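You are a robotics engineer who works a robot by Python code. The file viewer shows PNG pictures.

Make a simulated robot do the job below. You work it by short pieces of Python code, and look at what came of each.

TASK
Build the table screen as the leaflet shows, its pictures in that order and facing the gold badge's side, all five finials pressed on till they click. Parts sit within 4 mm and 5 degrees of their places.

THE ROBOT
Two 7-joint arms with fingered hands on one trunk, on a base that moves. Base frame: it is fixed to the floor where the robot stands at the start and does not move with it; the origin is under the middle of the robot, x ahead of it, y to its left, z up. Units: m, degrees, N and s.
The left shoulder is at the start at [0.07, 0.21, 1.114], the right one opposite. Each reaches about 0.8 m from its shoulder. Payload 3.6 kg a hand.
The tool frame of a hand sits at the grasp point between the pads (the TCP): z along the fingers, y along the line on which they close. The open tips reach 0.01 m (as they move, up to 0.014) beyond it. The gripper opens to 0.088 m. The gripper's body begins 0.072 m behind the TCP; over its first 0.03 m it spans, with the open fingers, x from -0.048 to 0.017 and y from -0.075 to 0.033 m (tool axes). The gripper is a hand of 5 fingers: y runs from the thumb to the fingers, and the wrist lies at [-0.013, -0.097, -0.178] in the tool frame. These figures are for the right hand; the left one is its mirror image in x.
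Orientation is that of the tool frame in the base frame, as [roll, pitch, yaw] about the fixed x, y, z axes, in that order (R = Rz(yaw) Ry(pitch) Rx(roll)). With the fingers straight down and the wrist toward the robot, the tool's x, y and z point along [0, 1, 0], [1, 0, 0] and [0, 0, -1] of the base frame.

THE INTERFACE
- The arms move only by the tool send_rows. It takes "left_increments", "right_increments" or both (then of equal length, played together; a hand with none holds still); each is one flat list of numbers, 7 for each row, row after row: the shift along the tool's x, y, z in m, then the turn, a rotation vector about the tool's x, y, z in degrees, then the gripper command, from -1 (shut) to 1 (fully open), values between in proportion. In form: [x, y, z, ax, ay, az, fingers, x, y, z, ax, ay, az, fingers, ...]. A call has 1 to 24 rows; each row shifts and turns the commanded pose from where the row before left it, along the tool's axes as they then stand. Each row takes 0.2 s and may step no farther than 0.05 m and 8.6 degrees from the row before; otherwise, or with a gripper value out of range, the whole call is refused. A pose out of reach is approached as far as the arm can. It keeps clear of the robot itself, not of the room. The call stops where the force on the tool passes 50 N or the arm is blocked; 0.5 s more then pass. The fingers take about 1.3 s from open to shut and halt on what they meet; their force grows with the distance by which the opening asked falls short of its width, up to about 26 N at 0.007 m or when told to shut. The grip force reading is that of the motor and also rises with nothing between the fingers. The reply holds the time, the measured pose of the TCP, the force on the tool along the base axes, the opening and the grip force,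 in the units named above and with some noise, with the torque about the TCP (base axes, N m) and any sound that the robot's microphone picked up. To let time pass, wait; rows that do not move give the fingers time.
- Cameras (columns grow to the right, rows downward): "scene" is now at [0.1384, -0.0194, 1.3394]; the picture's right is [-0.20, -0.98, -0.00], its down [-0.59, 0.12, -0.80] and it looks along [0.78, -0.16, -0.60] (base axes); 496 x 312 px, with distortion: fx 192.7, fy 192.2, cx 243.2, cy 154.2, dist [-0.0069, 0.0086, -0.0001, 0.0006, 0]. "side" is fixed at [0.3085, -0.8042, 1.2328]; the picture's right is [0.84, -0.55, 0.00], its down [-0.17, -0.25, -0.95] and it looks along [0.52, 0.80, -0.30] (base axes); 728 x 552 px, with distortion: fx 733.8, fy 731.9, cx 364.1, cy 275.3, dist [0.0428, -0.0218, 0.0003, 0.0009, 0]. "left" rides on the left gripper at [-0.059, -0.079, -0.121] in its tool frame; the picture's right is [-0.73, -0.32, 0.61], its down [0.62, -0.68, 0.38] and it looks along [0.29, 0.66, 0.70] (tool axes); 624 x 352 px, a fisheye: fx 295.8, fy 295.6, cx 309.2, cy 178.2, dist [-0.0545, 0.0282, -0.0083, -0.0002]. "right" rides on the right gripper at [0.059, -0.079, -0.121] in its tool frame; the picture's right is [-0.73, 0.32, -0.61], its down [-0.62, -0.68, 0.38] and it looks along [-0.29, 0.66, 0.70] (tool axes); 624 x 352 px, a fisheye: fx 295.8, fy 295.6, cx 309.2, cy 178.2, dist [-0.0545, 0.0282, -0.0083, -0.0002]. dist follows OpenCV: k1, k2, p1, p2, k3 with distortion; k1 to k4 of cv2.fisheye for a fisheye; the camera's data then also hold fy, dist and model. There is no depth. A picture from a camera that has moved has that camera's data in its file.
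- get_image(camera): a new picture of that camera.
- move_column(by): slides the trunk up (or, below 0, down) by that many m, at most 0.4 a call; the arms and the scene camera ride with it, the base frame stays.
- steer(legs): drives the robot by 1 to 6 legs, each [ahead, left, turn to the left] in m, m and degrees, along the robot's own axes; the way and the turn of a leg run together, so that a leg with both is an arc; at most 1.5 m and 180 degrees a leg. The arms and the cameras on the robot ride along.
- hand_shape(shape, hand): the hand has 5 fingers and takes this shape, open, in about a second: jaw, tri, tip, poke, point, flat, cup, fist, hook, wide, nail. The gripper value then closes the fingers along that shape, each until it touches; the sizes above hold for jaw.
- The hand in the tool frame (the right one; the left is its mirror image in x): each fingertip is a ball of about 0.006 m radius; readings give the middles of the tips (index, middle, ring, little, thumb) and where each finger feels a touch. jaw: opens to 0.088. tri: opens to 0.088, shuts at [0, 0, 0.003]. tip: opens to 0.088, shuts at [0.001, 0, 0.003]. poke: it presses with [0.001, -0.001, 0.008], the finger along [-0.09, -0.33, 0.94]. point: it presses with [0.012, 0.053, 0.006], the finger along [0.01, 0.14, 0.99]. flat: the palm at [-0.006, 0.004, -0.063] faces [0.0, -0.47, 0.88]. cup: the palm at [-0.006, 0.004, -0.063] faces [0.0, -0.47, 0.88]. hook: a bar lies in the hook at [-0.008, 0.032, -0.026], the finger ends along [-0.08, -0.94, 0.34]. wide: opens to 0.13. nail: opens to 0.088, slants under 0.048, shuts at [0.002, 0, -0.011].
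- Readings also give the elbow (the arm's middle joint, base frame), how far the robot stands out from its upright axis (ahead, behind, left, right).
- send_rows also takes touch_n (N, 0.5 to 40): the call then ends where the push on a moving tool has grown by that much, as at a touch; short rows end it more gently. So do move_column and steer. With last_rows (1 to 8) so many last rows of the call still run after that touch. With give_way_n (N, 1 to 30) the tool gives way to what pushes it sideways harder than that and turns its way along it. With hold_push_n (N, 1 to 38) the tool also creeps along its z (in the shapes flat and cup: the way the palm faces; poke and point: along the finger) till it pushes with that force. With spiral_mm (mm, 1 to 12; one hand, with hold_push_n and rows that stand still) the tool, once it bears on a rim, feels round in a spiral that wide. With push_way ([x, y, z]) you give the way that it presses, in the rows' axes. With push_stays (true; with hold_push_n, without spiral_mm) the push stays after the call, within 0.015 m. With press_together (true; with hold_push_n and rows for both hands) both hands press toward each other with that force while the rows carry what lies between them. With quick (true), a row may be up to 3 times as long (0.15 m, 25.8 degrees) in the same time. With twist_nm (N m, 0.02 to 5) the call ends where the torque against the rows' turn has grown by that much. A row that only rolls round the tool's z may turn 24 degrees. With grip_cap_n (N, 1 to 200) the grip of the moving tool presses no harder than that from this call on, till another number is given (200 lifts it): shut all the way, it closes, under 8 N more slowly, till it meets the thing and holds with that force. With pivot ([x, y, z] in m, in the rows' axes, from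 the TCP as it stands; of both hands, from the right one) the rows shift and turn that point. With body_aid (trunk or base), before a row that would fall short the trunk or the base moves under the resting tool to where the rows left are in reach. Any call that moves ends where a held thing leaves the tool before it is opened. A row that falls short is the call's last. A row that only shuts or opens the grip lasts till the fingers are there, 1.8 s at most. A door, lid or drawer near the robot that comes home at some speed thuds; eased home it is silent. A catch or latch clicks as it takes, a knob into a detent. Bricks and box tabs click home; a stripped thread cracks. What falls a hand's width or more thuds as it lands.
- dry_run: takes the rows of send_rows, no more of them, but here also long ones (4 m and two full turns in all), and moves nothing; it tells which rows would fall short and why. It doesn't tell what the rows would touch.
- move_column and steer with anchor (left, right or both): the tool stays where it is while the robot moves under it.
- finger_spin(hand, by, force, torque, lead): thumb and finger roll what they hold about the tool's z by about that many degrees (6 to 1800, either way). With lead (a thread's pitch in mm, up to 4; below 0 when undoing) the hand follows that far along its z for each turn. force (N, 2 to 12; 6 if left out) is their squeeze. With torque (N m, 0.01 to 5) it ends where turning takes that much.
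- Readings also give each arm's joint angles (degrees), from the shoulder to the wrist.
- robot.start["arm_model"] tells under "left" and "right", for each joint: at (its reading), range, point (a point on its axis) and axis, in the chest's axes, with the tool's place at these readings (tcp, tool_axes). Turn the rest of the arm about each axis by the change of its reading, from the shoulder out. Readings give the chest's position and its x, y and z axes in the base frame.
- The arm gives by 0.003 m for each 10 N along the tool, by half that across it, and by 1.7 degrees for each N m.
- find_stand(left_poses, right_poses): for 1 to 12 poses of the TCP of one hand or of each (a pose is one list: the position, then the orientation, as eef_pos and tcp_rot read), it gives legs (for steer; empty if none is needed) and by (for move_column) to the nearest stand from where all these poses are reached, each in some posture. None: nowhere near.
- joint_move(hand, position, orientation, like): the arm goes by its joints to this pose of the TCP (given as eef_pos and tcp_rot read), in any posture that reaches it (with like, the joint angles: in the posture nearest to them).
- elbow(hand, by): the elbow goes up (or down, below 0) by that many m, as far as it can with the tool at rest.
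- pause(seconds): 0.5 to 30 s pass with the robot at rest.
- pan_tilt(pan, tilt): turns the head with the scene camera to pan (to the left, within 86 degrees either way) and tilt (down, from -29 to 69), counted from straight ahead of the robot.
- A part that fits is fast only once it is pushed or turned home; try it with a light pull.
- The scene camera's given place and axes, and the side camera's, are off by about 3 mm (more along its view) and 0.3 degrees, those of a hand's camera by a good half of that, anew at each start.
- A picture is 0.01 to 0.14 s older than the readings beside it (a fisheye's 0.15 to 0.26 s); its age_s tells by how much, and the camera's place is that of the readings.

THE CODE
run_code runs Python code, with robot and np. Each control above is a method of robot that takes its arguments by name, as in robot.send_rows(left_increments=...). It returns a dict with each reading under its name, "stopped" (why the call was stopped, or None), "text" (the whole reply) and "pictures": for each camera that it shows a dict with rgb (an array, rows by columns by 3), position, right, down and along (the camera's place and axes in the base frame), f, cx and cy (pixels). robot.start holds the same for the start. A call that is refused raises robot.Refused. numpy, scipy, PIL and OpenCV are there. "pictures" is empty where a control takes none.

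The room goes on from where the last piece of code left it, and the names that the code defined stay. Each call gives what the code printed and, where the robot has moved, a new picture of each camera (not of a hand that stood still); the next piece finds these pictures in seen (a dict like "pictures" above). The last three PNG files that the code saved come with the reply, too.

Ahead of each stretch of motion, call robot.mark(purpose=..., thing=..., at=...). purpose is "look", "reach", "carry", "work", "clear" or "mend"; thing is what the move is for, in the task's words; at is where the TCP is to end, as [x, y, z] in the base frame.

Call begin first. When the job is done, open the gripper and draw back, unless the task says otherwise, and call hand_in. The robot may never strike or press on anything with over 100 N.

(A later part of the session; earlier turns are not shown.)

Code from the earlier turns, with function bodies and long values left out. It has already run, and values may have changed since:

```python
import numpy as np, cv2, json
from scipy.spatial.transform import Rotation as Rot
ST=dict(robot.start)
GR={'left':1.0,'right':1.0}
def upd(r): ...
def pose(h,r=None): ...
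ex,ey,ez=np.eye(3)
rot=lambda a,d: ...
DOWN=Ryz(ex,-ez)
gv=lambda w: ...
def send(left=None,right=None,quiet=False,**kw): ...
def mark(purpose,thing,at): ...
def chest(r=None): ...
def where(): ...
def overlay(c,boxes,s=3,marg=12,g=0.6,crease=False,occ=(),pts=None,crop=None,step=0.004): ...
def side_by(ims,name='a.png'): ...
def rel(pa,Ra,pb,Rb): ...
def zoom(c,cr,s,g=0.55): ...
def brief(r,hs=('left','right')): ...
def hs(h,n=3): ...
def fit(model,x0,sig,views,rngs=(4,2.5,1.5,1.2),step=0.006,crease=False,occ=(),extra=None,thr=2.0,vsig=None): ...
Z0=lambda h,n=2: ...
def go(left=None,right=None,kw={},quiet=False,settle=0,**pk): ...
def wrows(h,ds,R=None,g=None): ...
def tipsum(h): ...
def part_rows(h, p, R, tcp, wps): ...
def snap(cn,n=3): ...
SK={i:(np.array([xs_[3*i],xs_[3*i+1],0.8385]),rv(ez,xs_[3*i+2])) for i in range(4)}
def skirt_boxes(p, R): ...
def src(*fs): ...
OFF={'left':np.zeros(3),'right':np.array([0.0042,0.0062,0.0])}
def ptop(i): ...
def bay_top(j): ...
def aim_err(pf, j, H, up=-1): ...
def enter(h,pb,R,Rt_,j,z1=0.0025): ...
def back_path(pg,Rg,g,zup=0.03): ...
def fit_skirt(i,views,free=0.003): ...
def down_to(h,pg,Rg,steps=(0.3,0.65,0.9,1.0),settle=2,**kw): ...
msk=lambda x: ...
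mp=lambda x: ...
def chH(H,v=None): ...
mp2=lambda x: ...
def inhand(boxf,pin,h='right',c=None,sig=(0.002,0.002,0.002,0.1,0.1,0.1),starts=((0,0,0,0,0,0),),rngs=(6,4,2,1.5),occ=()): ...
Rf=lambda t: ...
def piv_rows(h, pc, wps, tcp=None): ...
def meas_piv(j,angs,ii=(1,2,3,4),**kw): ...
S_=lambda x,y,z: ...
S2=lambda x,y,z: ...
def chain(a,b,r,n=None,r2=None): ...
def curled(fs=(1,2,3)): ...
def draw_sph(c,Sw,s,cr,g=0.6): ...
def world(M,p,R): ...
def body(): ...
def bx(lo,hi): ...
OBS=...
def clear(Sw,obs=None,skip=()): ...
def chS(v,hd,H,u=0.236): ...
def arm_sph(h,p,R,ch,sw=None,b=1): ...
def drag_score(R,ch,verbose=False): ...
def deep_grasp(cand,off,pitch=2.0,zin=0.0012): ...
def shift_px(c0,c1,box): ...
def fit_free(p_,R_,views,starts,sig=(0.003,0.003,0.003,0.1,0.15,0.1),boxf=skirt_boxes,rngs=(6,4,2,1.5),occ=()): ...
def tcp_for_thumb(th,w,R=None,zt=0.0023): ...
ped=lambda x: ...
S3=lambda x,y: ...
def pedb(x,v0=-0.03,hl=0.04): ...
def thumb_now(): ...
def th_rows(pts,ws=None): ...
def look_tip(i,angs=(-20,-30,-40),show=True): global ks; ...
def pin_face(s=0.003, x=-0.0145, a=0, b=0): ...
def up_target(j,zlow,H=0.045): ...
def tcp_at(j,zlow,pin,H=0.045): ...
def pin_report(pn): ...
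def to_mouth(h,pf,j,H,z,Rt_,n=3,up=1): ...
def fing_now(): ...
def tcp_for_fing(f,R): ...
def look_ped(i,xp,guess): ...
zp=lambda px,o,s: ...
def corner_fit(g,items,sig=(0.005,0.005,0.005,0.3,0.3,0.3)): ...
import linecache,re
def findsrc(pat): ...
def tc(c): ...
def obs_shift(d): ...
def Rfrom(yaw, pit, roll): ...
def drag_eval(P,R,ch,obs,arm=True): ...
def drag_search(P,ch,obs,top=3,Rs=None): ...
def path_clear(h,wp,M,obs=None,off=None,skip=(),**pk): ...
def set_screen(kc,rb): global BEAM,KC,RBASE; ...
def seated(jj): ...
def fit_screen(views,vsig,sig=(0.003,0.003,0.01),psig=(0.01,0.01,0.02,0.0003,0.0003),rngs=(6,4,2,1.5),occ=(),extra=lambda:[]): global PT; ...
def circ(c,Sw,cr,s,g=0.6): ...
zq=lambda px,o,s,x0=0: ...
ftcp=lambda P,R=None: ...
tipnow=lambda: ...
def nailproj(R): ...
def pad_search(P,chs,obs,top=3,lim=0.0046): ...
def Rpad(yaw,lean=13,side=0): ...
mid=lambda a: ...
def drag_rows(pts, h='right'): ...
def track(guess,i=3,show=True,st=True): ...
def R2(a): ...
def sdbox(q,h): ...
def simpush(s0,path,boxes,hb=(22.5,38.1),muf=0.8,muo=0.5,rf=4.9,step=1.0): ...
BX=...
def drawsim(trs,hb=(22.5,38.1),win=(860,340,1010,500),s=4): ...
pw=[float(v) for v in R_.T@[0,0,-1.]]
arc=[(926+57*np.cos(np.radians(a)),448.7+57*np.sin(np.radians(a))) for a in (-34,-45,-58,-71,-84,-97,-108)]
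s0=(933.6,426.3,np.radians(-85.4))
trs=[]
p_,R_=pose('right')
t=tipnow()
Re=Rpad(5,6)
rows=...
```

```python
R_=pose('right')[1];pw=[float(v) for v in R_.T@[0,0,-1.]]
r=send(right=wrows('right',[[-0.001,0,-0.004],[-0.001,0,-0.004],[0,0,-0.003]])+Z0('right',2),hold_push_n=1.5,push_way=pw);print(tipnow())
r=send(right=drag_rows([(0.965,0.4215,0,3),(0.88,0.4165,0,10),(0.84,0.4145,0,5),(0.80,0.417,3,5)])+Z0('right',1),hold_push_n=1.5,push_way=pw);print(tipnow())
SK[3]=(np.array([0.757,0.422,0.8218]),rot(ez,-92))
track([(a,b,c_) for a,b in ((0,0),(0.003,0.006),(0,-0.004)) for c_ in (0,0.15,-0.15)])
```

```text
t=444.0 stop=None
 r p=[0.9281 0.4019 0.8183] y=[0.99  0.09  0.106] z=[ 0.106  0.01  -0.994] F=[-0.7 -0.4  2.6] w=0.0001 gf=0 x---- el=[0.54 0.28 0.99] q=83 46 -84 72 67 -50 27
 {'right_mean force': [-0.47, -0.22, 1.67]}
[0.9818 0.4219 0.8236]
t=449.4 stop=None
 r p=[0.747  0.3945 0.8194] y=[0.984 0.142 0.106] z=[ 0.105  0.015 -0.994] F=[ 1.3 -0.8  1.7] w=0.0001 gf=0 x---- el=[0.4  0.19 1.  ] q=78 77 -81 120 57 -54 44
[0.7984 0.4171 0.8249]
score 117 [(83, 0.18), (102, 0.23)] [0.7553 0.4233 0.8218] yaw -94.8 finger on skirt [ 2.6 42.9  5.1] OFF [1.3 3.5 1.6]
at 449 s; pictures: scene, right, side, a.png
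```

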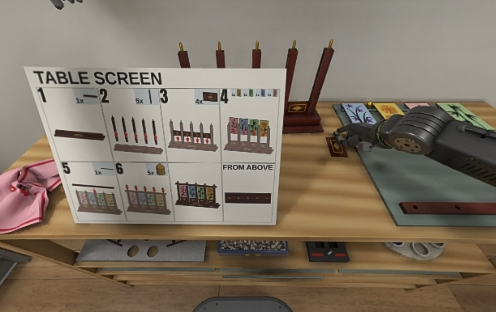

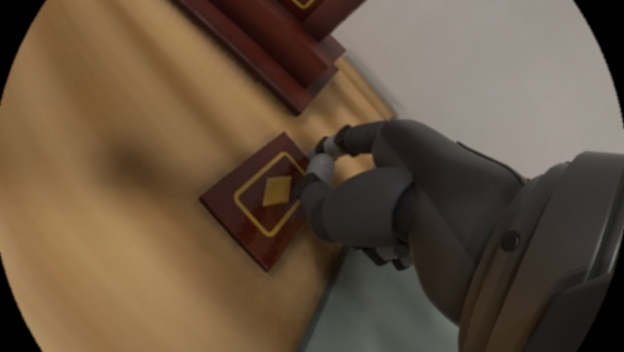

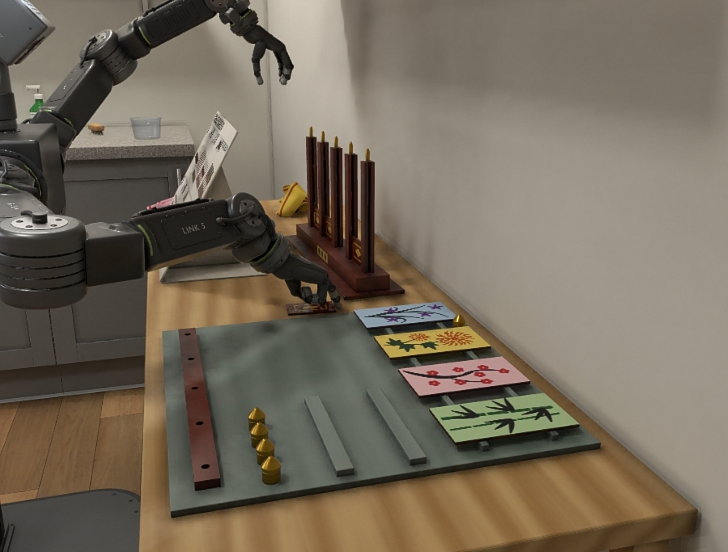

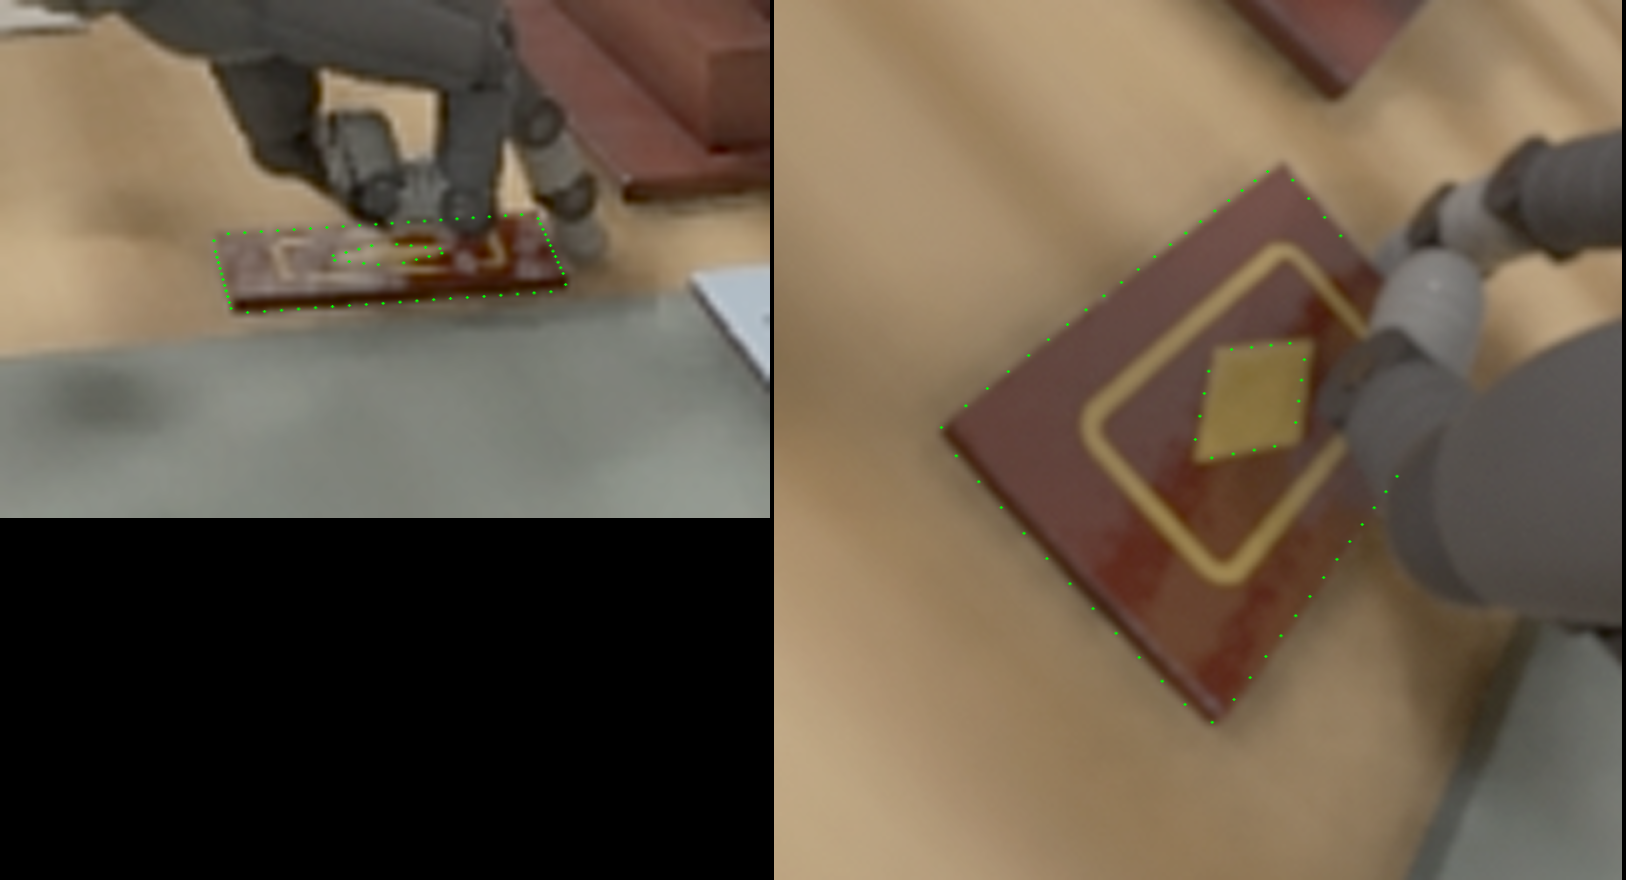

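```python
s0=(755.3,423.3,np.radians(-94.8));trs=[]
path=[(799,417),(803,405),(801,393),(792,388),(781,389),(780,420),(772,448),(757,471),(738,487)]
for muf,muo in ((0.6,0.4),(1.2,0.7)):
    tr,fm=simpush(s0,path,BX,muf=muf,muo=muo,step=1.5);trs.append(tr);print(muf,muo,tr[-1][:2].round(1),np.degrees(tr[-1][2]).round(1),'fmax',round(fm,1))
drawsim(trs,s=3,win=(660,350,860,550))
R=pose('right')[1]
for u,v in path:
    for a in (0,15):
        cl,b=drag_eval((u/1e3,v/1e3,0.8245),rot(ez,a)@R,chest(),{k:o for k,o in OBS.items()});print((u,v),a,'%.0f%s'%(cl[0]*1000,cl[1]),None if b is None else 'arm %.0f %s m%.0f L%.2f sw%d'%(b[1][0]*1000,b[1][1],b[2],b[3],b[4]),end=' | ')
    print()
```

```text
0.6 0.4 [705.4 476.1] -18.7 fmax 0.8
1.2 0.7 [705.2 475.6] -18.8 fmax 0.8
(799, 417) 0 10table arm 112 mat m23 L0.35 sw85 | (799, 417) 15 10table arm 89 mat m23 L0.38 sw75 | 
(803, 405) 0 10table arm 100 mat m21 L0.36 sw80 | (803, 405) 15 10table arm 89 mat m24 L0.39 sw75 | 
(801, 393) 0 10table arm 101 mat m22 L0.36 sw80 | (801, 393) 15 5mat arm 90 mat m24 L0.40 sw75 | 
(792, 388) 0 9mat arm 102 mat m22 L0.36 sw80 | (792, 388) 15 3mat arm 92 mat m24 L0.39 sw75 | 
(781, 389) 0 10mat arm 104 mat m21 L0.35 sw80 | (781, 389) 15 3mat arm 93 mat m24 L0.38 sw75 | 
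(780, 420) 0 10table arm 113 mat m20 L0.33 sw85 | (780, 420) 15 10table arm 91 mat m23 L0.37 sw75 | 
(772, 448) 0 10table arm 112 mat m17 L0.32 sw85 | (772, 448) 15 10table arm 90 mat m21 L0.35 sw75 | 
(757, 471) 0 10table arm 112 mat m12 L0.30 sw85 | (757, 471) 15 10table arm 90 mat m19 L0.33 sw75 | 
(738, 487) 0 10table arm 94 table m8 L0.28 sw80 | (738, 487) 15 10table arm 78 table m13 L0.30 sw70 |
at 449 s; pictures: a.png
```

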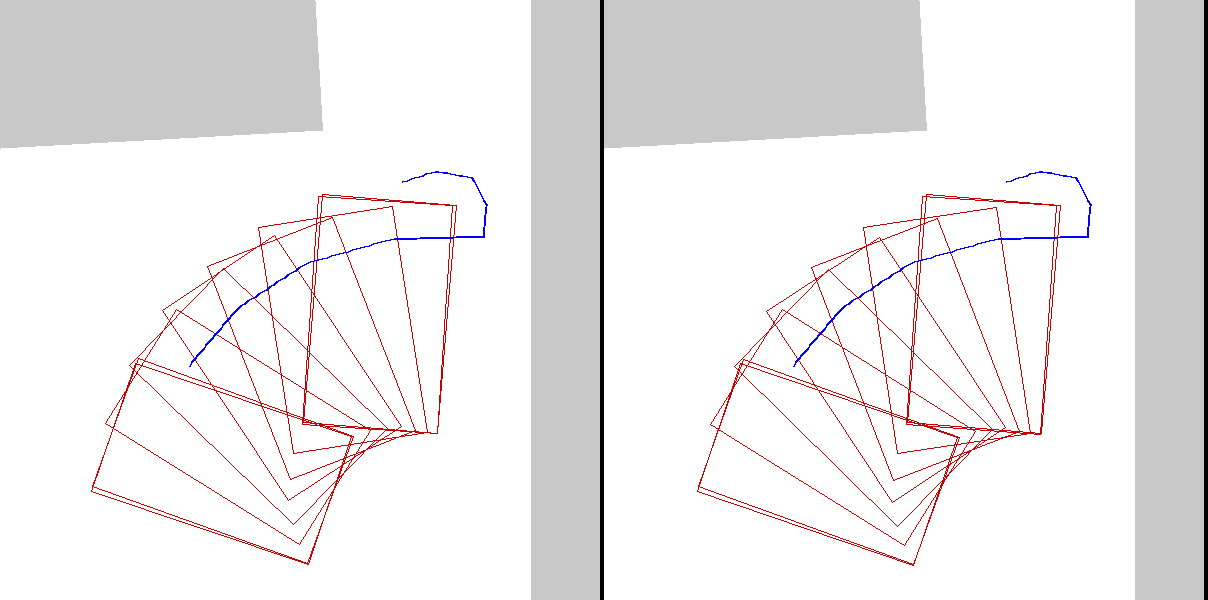

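```python
mark('mend','skirt',ftcp((0.73,0.493,0.826),Re))
r=send(right=drag_rows([(0.804,0.405,0,2),(0.802,0.391,0,2),(0.792,0.386,0,1),(0.780,0.387,0,2),(0.780,0.42,5,4),(0.772,0.449,10,4),(0.757,0.472,15,3),(0.738,0.488,18,3),(0.728,0.494,18,2)])+Z0('right',1),hold_push_n=1.5,push_way=pw);print(tipnow())
SK[3]=(np.array([0.698,0.478,0.8218]),rot(ez,-12))
track([(a,b,c_) for a,b in ((0,0),(0.004,0.004),(0.004,-0.004)) for c_ in (0,0.12,-0.12)])
```

```text
t=454.8 stop=None
 r p=[0.6855 0.4583 0.8181] y=[0.895 0.434 0.106] z=[ 0.095  0.048 -0.994] F=[1.5 1.  1.2] w=0.0001 gf=0 x---- el=[0.38 0.18 1.  ] q=75 80 -79 132 62 -51 35
[0.7291 0.4956 0.8253]
score 80 [(47, 0.11), (99, 0.44)] [0.6954 0.4786 0.8218] yaw -19.0 finger on skirt [27.2 26.2  2. ] OFF [1.9 2.3 0.1]
at 455 s; pictures: scene, right, side, a.png
```

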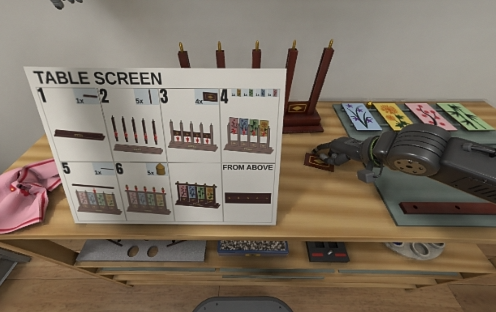

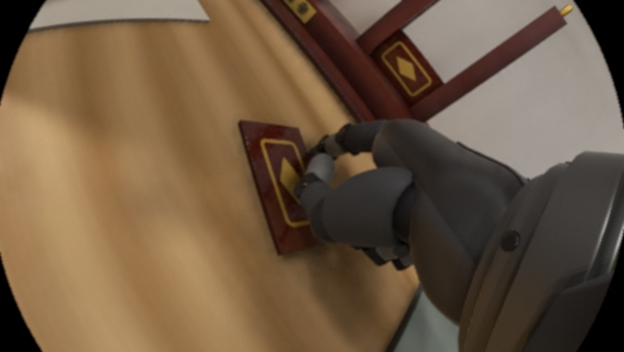

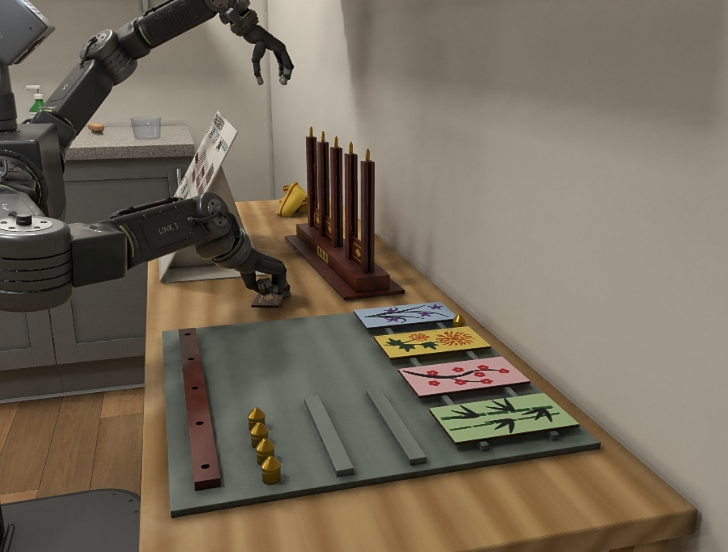

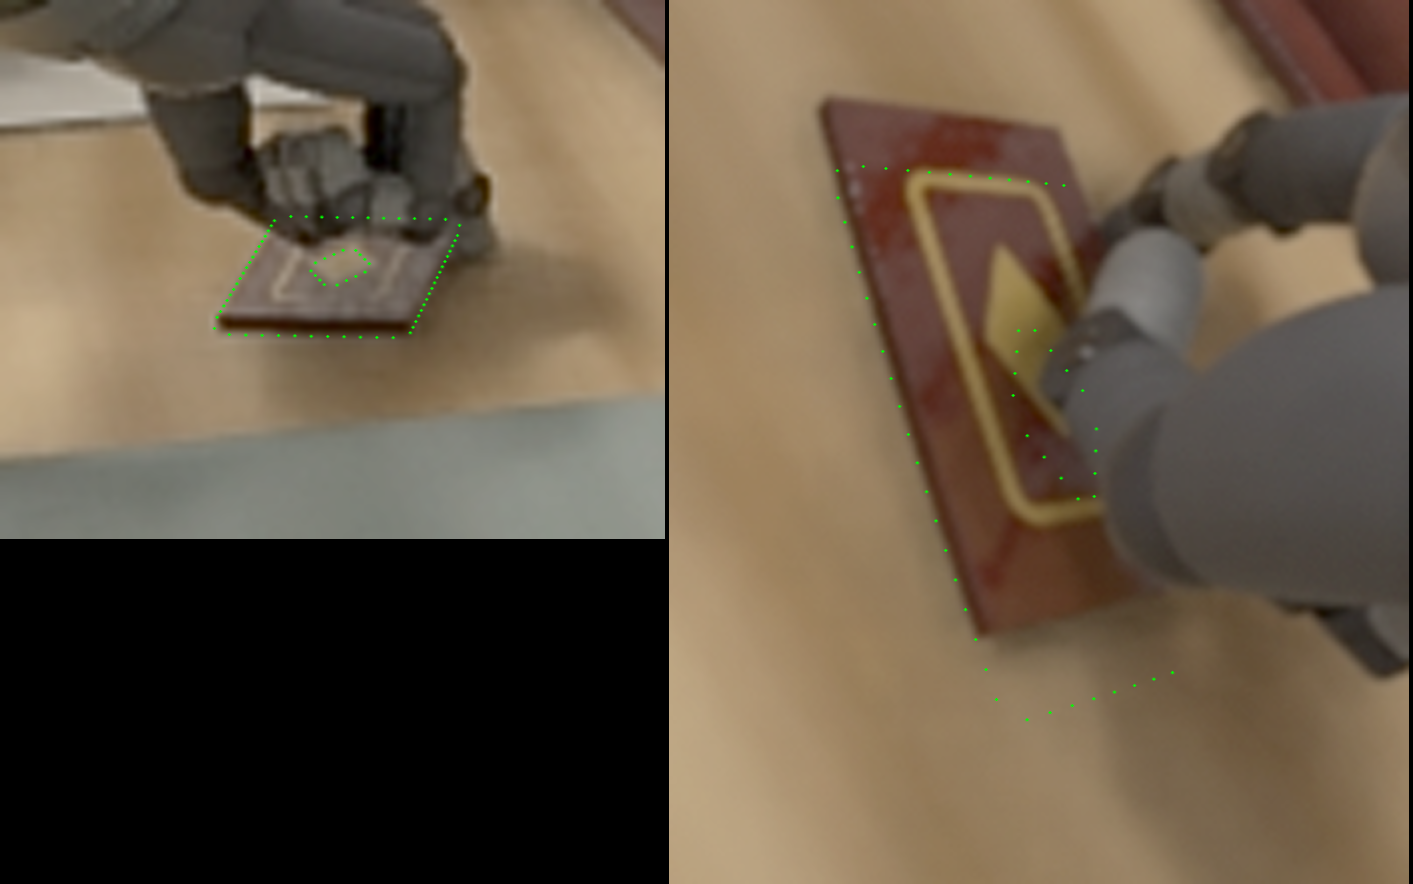

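```python
hits=[k for k in range(230) if "shape='nail'" in ''.join(linecache.getlines('code%d'%k))];print(hits)
k0=hits[0]
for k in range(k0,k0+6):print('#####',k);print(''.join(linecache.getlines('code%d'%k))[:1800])
```

```text
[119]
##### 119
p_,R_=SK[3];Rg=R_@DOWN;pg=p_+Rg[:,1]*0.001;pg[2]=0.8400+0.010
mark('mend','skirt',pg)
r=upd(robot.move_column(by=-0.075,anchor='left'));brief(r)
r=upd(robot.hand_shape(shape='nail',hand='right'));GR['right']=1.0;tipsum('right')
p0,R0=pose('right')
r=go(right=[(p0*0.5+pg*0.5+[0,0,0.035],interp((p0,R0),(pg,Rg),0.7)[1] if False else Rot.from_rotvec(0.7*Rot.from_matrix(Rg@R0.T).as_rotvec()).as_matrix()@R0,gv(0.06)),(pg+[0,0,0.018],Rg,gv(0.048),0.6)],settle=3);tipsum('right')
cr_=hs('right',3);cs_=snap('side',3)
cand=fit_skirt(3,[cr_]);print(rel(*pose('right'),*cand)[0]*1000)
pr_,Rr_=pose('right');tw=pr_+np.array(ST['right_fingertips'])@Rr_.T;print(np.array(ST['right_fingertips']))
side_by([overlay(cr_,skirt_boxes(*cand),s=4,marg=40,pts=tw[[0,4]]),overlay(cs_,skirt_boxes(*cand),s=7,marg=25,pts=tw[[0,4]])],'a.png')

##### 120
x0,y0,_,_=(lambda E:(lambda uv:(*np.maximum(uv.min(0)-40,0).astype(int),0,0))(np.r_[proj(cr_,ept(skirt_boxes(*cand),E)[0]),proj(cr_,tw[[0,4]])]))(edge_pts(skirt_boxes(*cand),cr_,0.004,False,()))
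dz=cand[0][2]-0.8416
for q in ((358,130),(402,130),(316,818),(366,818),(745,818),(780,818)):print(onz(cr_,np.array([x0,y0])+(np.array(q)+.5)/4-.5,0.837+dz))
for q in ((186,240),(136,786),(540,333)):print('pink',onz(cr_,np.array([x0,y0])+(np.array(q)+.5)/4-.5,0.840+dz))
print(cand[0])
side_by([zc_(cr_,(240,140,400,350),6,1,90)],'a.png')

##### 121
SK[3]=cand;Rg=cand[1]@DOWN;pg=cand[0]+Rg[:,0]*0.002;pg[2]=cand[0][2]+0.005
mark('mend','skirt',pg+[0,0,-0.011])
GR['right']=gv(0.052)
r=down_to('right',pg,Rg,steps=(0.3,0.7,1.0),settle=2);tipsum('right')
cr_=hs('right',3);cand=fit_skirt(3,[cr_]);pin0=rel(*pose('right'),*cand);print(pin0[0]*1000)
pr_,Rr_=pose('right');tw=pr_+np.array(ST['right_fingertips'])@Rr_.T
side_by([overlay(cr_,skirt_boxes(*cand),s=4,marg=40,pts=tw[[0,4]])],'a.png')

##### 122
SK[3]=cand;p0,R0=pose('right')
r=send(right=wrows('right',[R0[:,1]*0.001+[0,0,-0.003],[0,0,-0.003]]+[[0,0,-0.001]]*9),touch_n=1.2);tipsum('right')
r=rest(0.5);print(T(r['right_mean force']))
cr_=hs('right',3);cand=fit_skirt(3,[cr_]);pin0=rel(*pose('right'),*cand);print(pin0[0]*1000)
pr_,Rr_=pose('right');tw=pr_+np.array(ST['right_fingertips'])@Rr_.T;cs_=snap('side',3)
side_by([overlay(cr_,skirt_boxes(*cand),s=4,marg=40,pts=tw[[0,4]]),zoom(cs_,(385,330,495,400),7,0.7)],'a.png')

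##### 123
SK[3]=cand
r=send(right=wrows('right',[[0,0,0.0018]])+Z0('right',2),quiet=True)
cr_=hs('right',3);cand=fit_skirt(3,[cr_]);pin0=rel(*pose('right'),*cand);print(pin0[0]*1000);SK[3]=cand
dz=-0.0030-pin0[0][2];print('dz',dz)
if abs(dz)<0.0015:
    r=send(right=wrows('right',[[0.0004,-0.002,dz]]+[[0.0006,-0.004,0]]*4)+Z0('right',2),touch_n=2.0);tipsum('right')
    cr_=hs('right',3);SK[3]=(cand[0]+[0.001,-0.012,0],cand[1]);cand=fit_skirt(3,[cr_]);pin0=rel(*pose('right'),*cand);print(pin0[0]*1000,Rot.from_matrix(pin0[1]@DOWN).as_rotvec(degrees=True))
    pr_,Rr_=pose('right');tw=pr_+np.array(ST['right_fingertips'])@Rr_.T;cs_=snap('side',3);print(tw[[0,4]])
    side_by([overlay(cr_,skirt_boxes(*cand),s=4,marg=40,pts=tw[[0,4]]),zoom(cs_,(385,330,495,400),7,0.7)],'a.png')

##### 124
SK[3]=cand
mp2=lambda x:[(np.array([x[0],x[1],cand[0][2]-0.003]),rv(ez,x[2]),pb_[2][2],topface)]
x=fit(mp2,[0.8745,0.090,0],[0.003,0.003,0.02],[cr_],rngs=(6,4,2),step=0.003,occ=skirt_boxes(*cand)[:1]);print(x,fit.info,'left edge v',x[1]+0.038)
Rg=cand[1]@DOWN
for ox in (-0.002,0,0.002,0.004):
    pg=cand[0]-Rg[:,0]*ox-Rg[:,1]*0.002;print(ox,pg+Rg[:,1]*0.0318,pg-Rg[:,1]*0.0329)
at 455 s; pictures: none, as the robot has not moved
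```

```python
SK[3]=(SK[3][0]+SK[3][1][:,1]*0.0098,SK[3][1]);p_,R_=SK[3];Rg=R_@DOWN;print(p_)
p0,R0=pose('right');ph=p_-Rg[:,1]*0.002-OFF['right']+[0,0,0.04];mark('reach','skirt',ph-[0,0,0.04])
r=go(right=[(p0+[0.004,0,0.025],R0),(ph,Rg)])
r=upd(robot.hand_shape(shape='nail',hand='right'));GR['right']=1.0
r=upd(robot.move_column(by=0.165,anchor='both'));brief(r);where()
r=go(right=[(ph-[0,0,0.02],Rg,gv(0.052))],settle=4);tipsum('right')
cr_=hs('right',3);cand=fit_free(p_-OFF['right'],R_,[cr_],[(a,b,0,0,0,0) for a in (-0.003,0.003) for b in (-0.004,0.004)],sig=(0.004,0.004,0.003,0.005,0.005,0.05))
pin0=rel(*pose('right'),*cand);print(pin0[0]*1000,Rot.from_matrix(pin0[1]@DOWN).as_rotvec(degrees=True))
pr_,Rr_=pose('right');tw=pr_+np.array(ST['right_fingertips'])@Rr_.T;print(tw[[0,4]])
side_by([overlay(cr_,skirt_boxes(*cand),s=4,marg=40,pts=tw[[0,4]])],'a.png')
```

```text
[0.6986 0.4878 0.8218]
t=457.6 stop=None
 r p=[0.6948 0.4875 0.8606] y=[ 0.947 -0.322  0.003] z=[ 0.002 -0.006 -1.   ] F=[0.6 0.5 0.6] w=0.0001 gf=0  el=[0.48 0.24 1.1 ] q=119 56 -117 133 62 -81 98
t=461.8 stop=None
 l p=[0.7962 1.0003 1.1516] y=[0.999 0.054 0.002] z=[ 0.002 -0.002 -1.   ] F=[-0.3  0.3 -0.4] w=0.0381 gf=0  el=[0.44 1.15 1.3 ] q=137 58 -124 99 90 -64 42
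 r p=[0.6954 0.4865 0.8591] y=[ 0.947 -0.321  0.002] z=[-0.001 -0.007 -1.   ] F=[ 0.4 -0.7  0.1] w=0.0879 gf=0  el=[0.52 0.27 1.19] q=97 49 -128 126 34 -72 114
robot [0.2312 0.6867] hd 0.1 chest [0.2366 0.6906 1.1787] [0.618, 0.267, 0.532, 0.501]
t=464.3 stop=None
 r p=[0.6944 0.4862 0.8442] y=[ 0.944 -0.329 -0.002] z=[-0.001  0.002 -1.   ] F=[-0.4 -0.3  0.3] w=0.0515 gf=0  el=[0.53 0.26 1.18] q=94 49 -128 124 32 -72 116
 {'right_mean force': [-0.03, 0.25, -0.03]}
464.3 idx [ 0.6 31.5 -7.8] mid [ -7.5  -3.5 -40.8] th [  0.1 -33.6  -8.9] w 51.5 gf 0.0
score 54 [(73, 0.12)] [0.6972 0.4866 0.8241] [  0.   -0.1 -18.5]
[ 1.3195  2.5758 20.1058] [-0.1667 -0.044  -0.6717]
[[0.7243 0.4764 0.8519]
 [0.6627 0.4973 0.8532]]
at 464 s; pictures: scene, right, side, a.png
```

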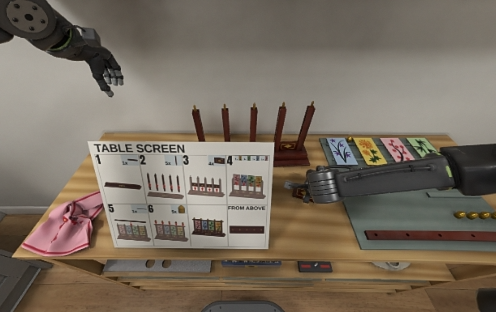

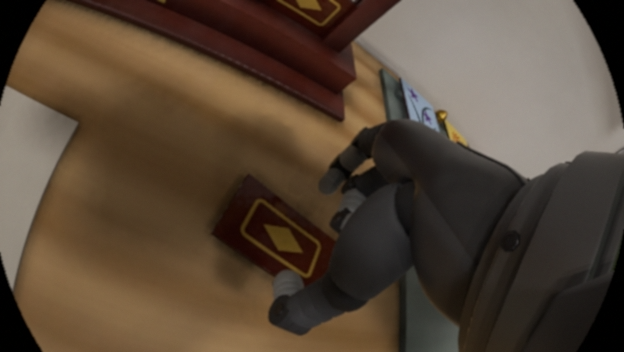

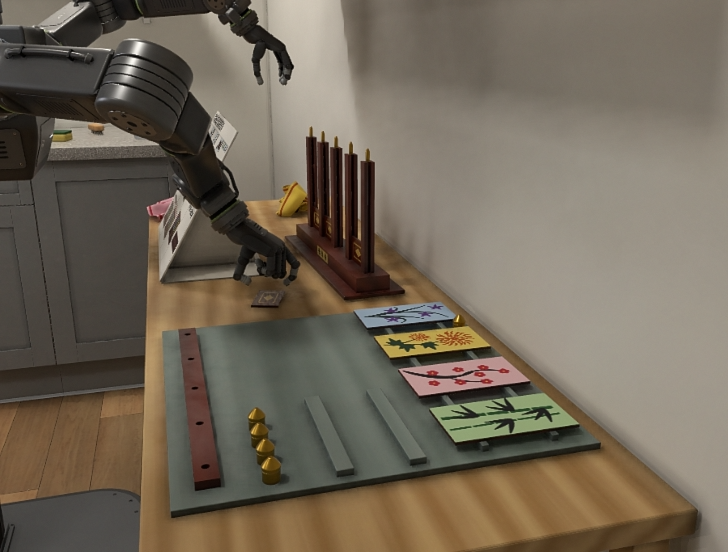

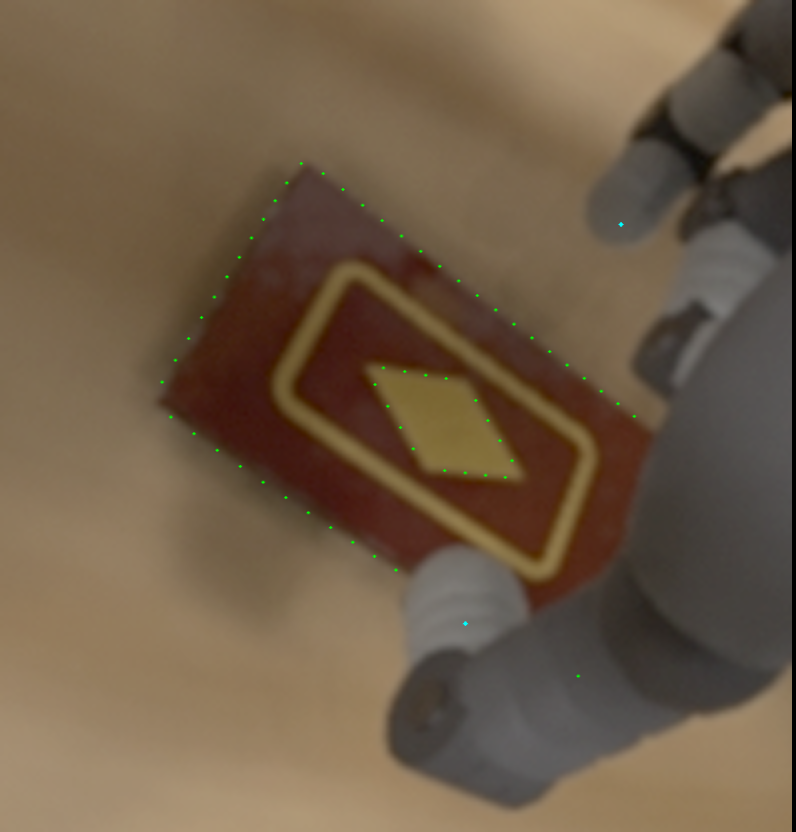

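```python
rows=[[0.0008,0.0012,0.011,0,0,0,gv(0.052)],[0.0003,0.0006,0.007,0,0,0,gv(0.052)],[0,0,0.003,0,0,0,gv(0.052)]]
r=send(right=rows+Z0('right',1),quiet=True)
r=send(right=Z0('right',5),hold_push_n=3);tipsum('right')
cr_=hs('right',3);cand=fit_free(*cand,[cr_],[(0,0,0,0,0,0),(0,0,0.002,0,0,0),(0,0,-0.002,0,0,0)],sig=(0.003,0.003,0.003,0.005,0.005,0.05))
pin0=rel(*pose('right'),*cand);print(pin0[0]*1000,Rot.from_matrix(pin0[1]@DOWN).as_rotvec(degrees=True))
pr_,Rr_=pose('right');tw=pr_+np.array(ST['right_fingertips'])@Rr_.T;cs_=snap('side',3)
side_by([overlay(cr_,skirt_boxes(*cand),s=4,marg=40,pts=tw[[0,4]]),zoom(cs_,(220,250,320,330),8,0.7)],'a.png')
```

```text
t=466.4 stop=None
 r p=[0.6973 0.4866 0.8196] y=[ 0.944 -0.329  0.   ] z=[ 0.001  0.002 -1.   ] F=[-0.4 -0.   2. ] w=0.0515 gf=0 x---- el=[0.53 0.27 1.16] q=90 47 -128 121 29 -70 117
 {'right_mean force': [-0.14, 0.19, 0.27]}
466.4 idx [ 0.6 31.5 -7.8] mid [ -7.5  -3.5 -40.8] th [  0.1 -33.6  -8.9] w 51.5 gf 0.1
score 33 [(54, 0.2)] [0.6967 0.486  0.8232] [  0.1  -0.1 -18.5]
[-0.7601 -0.3768 -3.6304] [-0.1018  0.0061 -0.7135]
at 466 s; pictures: scene, right, side, a.png
```

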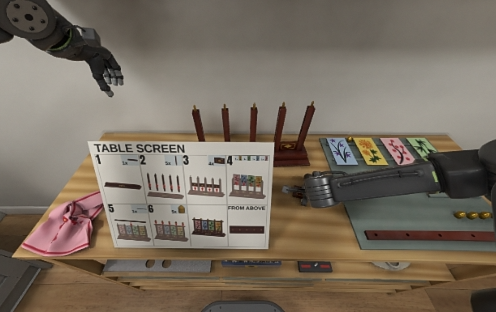

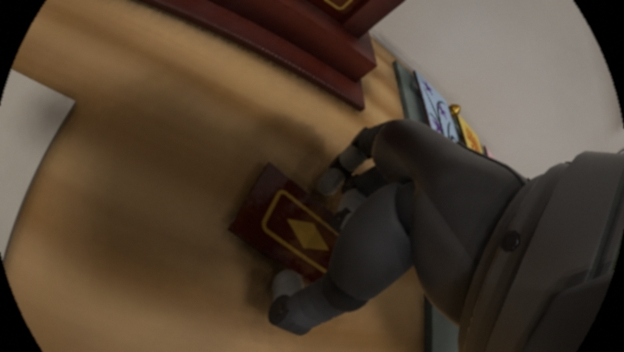

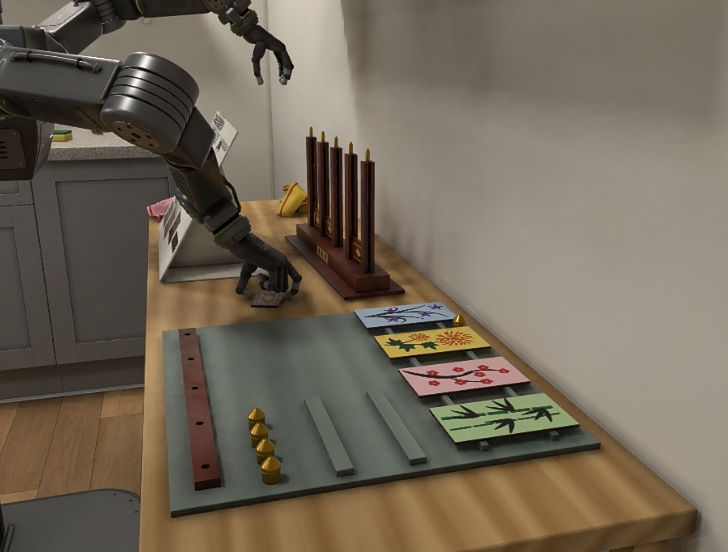

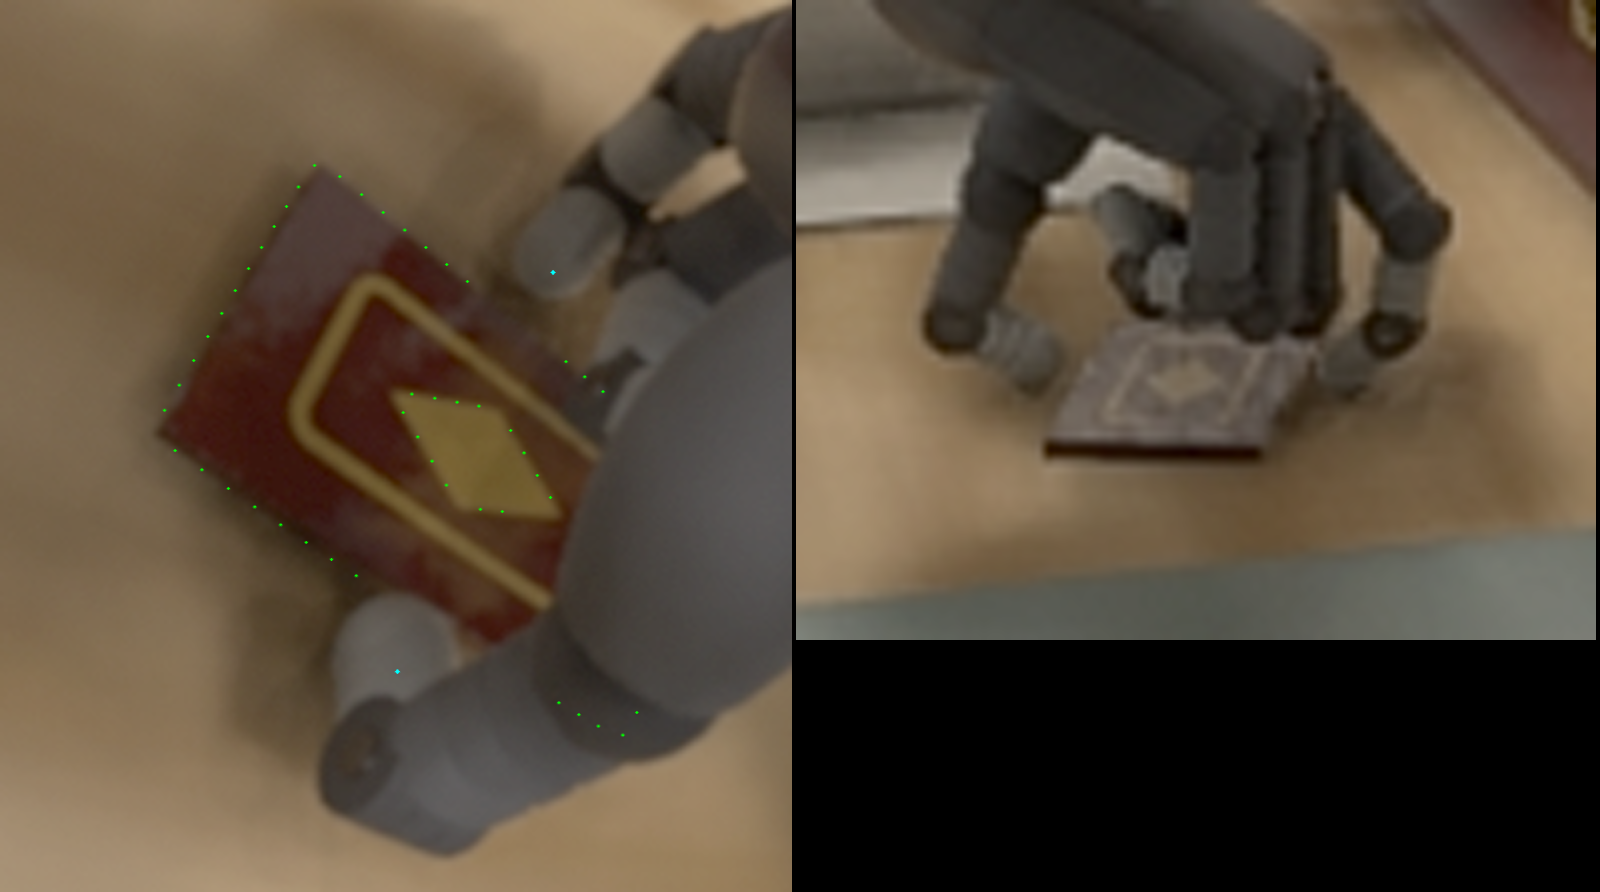

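```python
g=gv(0.046)
r=send(right=Z0('right',2)+[[0,0,0,0,0,0,g]]*7,hold_push_n=3,grip_cap_n=5);tipsum('right')
r=send(right=[[0,0,0,0,0,0,-1]],hold_push_n=3,grip_cap_n=5);tipsum('right')
mark('carry','skirt',pose('right')[0]+[0,0,0.012])
r=send(right=wrows('right',[[0,0,0.006],[0,0,0.006]])+Z0('right',2));tipsum('right')
pf,pn1=inhand(skirt_boxes,(np.array([-0.001,-0.001,-0.005]),pin0[1]),starts=((0,0,0,0,0,0),(0,0,-0.004,0,0,0),(0,0,0.004,0,0,0)));cs_=snap('side',3)
side_by([overlay(inhand.c,skirt_boxes(*pf),s=4,marg=40),zoom(cs_,(220,240,320,320),8,0.7)],'a.png')
```

```text
t=469.0 stop=None
 r p=[0.6968 0.4871 0.8158] y=[ 0.944 -0.329 -0.002] z=[-0.001  0.002 -1.   ] F=[1.2 0.7 3.5] w=0.0467 gf=0 x---x el=[0.53 0.27 1.16] q=89 47 -128 120 29 -70 117
 {'right_mean force': [0.18, -0.35, 2.26]}
469.0 idx [ -0.4  30.3 -10.7] mid [ -7.   -3.  -40.4] th [  0.3 -29.7 -11.1] w 46.7 gf 0.1
t=469.8 stop=None
 r p=[0.6966 0.4873 0.8159] y=[ 0.944 -0.329  0.   ] z=[ 0.001  0.002 -1.   ] F=[-0.1  0.6  1.5] w=0.0399 gf=5 x---x el=[0.53 0.27 1.16] q=89 47 -128 120 29 -70 117
469.8 idx [  1.   25.2 -10.8] mid [ -7.   -3.  -40.4] th [  0.8 -26.6 -11.1] w 39.9 gf 4.7
t=471.0 stop=None
 r p=[0.6961 0.4868 0.8279] y=[ 0.944 -0.329 -0.002] z=[-0.001  0.002 -1.   ] F=[ 0.7  0.8 -0.3] w=0.0400 gf=5 x---x el=[0.53 0.27 1.16] q=91 48 -127 122 30 -71 116
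 {'right_mean force': [-0.3, 0.17, 0.23]}
471.0 idx [  1.   25.2 -10.8] mid [ -7.9  -3.  -48.1] th [  1.4 -25.8 -11.6] w 40.0 gf 5.0
score 31 [(49, 0.15)] in hand moved [ 0.3  1.3 -1.8] [ 0.8 -3.   0.2] sd [0.6 0.2 0.8] [0.8 0.8 0.6]
   in hand [-0.7  0.3 -6.8] [ 0.8 -3.   0.2]
at 471 s; pictures: scene, right, side, a.png
```

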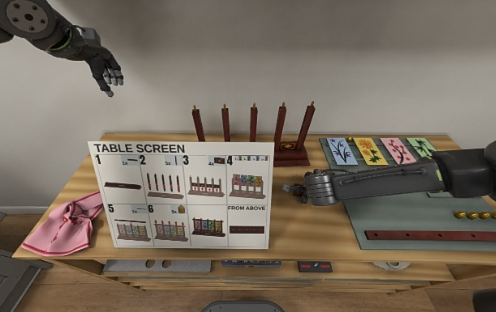

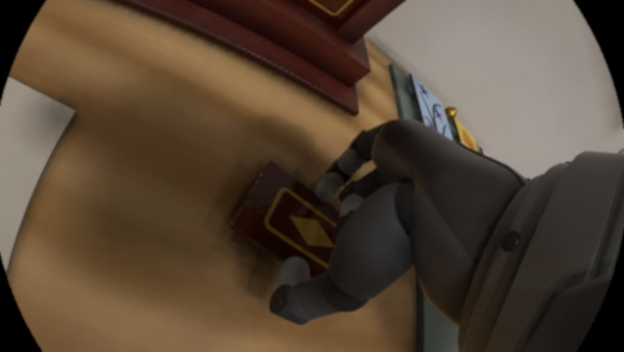

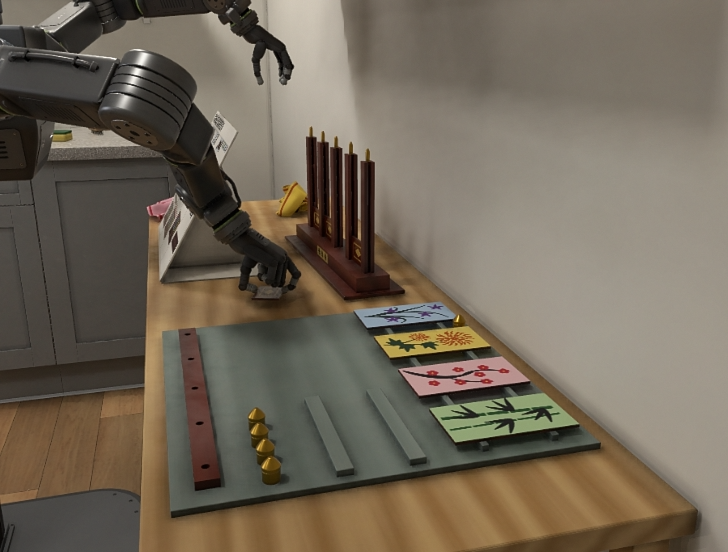

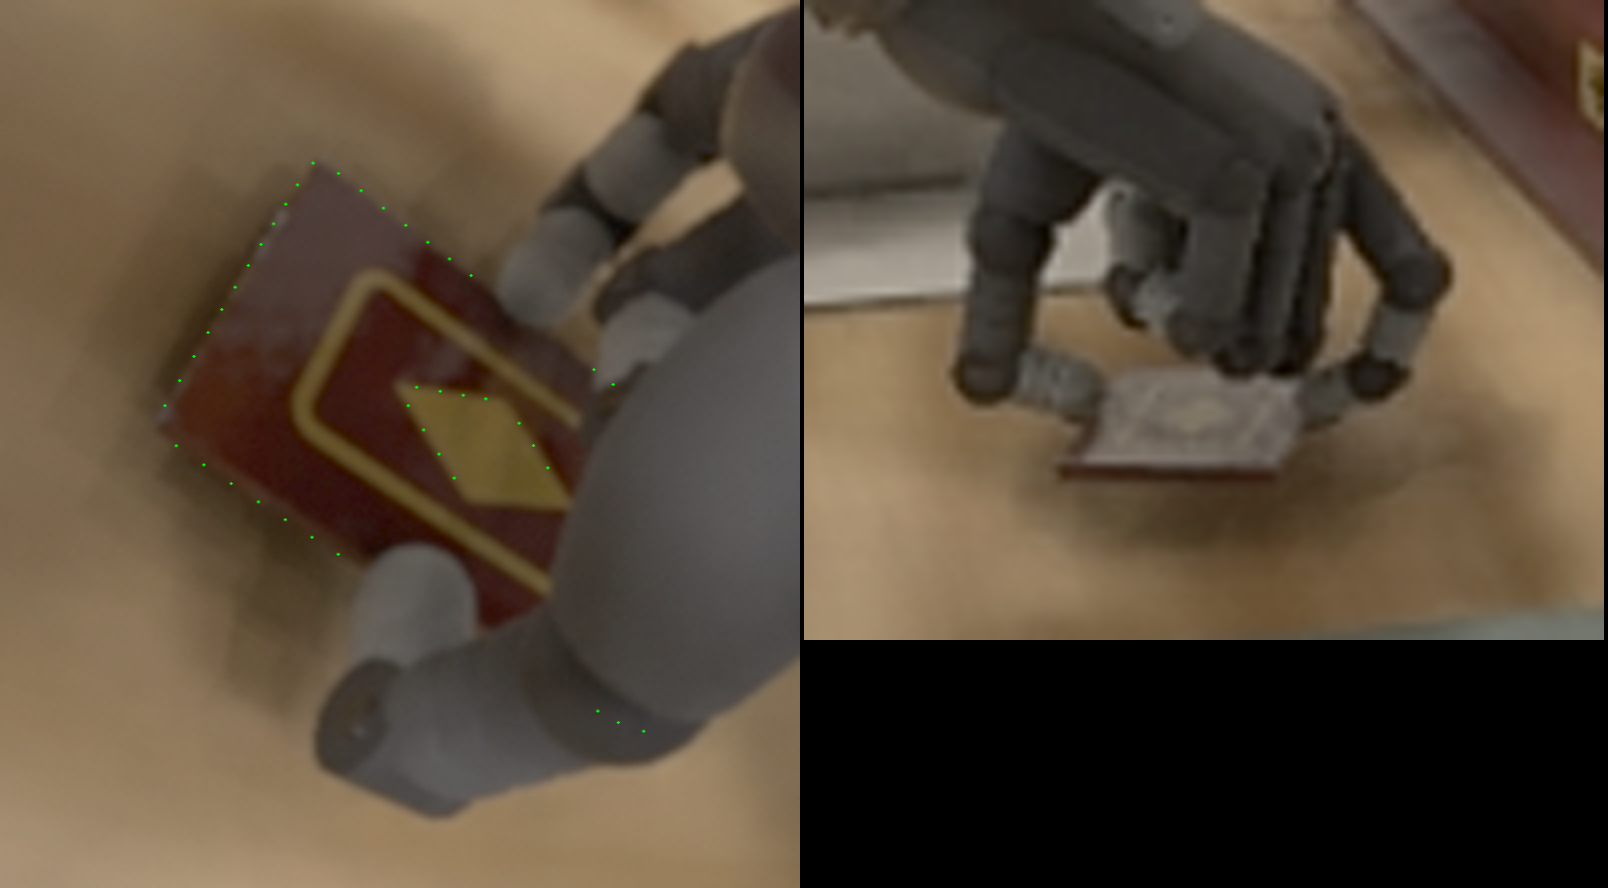

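```python
pin_n=pn1;p0,R0=pose('right');Rn0=rot(ez,0)@DOWN
pt=np.array([0.6853,0.055,0.8394+0.012]);Rq=DOWN@Rot.from_rotvec([0,0,Rot.from_matrix(pin_n[1]@DOWN).as_rotvec()[2]*-1]).as_matrix()
pr=pt-Rq@pin_n[0];mark('carry','skirt',pr-[0,0,0.012])
wp=[(p0+[0,-0.01,0.022],R0,None,0.5),(np.array([0.69,0.36,0.86]),Rq),(pr+[0,0.05,0.01],Rq),(pr,Rq,None,0.5)]
r=go(right=wp,settle=2,vmax=0.04);tipsum('right')
pf,pin_n=inhand(skirt_boxes,pin_n,starts=((0,0,0,0,0,0),(0,0,0,0,0.15,0),(0,0,0,0,-0.15,0)));c=inhand.c
x=fit(pedb,[0.6853,0.0173,0.0,0],[0.003,0.0001,0.002,0.003],[c],rngs=(6,4,2,1.5),step=0.002,thr=0.6);print(x,fit.info,pf[0],Rot.from_matrix(pf[1]).as_rotvec(degrees=True))
cs_=snap('side',3);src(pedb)
side_by([overlay(c,skirt_boxes(*pf)+pedb(x),s=4,marg=20),zoom(cs_,(270,350,370,450),8,0.7)],'a.png')
```

```text
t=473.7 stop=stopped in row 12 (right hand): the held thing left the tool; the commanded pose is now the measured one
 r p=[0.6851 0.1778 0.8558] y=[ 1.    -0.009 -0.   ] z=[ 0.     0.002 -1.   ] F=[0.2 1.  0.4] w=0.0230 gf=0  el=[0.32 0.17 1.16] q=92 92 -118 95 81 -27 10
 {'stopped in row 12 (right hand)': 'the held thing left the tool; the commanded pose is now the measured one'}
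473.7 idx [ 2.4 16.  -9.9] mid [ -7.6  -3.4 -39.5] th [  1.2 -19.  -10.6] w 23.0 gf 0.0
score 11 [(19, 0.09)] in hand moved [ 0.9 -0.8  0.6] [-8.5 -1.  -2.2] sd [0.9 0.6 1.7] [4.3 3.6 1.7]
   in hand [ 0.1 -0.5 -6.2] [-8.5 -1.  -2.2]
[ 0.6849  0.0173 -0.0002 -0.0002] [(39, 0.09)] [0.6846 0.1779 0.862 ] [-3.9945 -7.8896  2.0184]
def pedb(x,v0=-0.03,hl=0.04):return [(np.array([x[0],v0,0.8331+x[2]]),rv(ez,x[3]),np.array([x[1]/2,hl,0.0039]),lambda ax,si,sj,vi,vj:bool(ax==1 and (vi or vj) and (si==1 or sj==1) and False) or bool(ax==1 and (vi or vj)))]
at 474 s; pictures: scene, right, side, a.png
```

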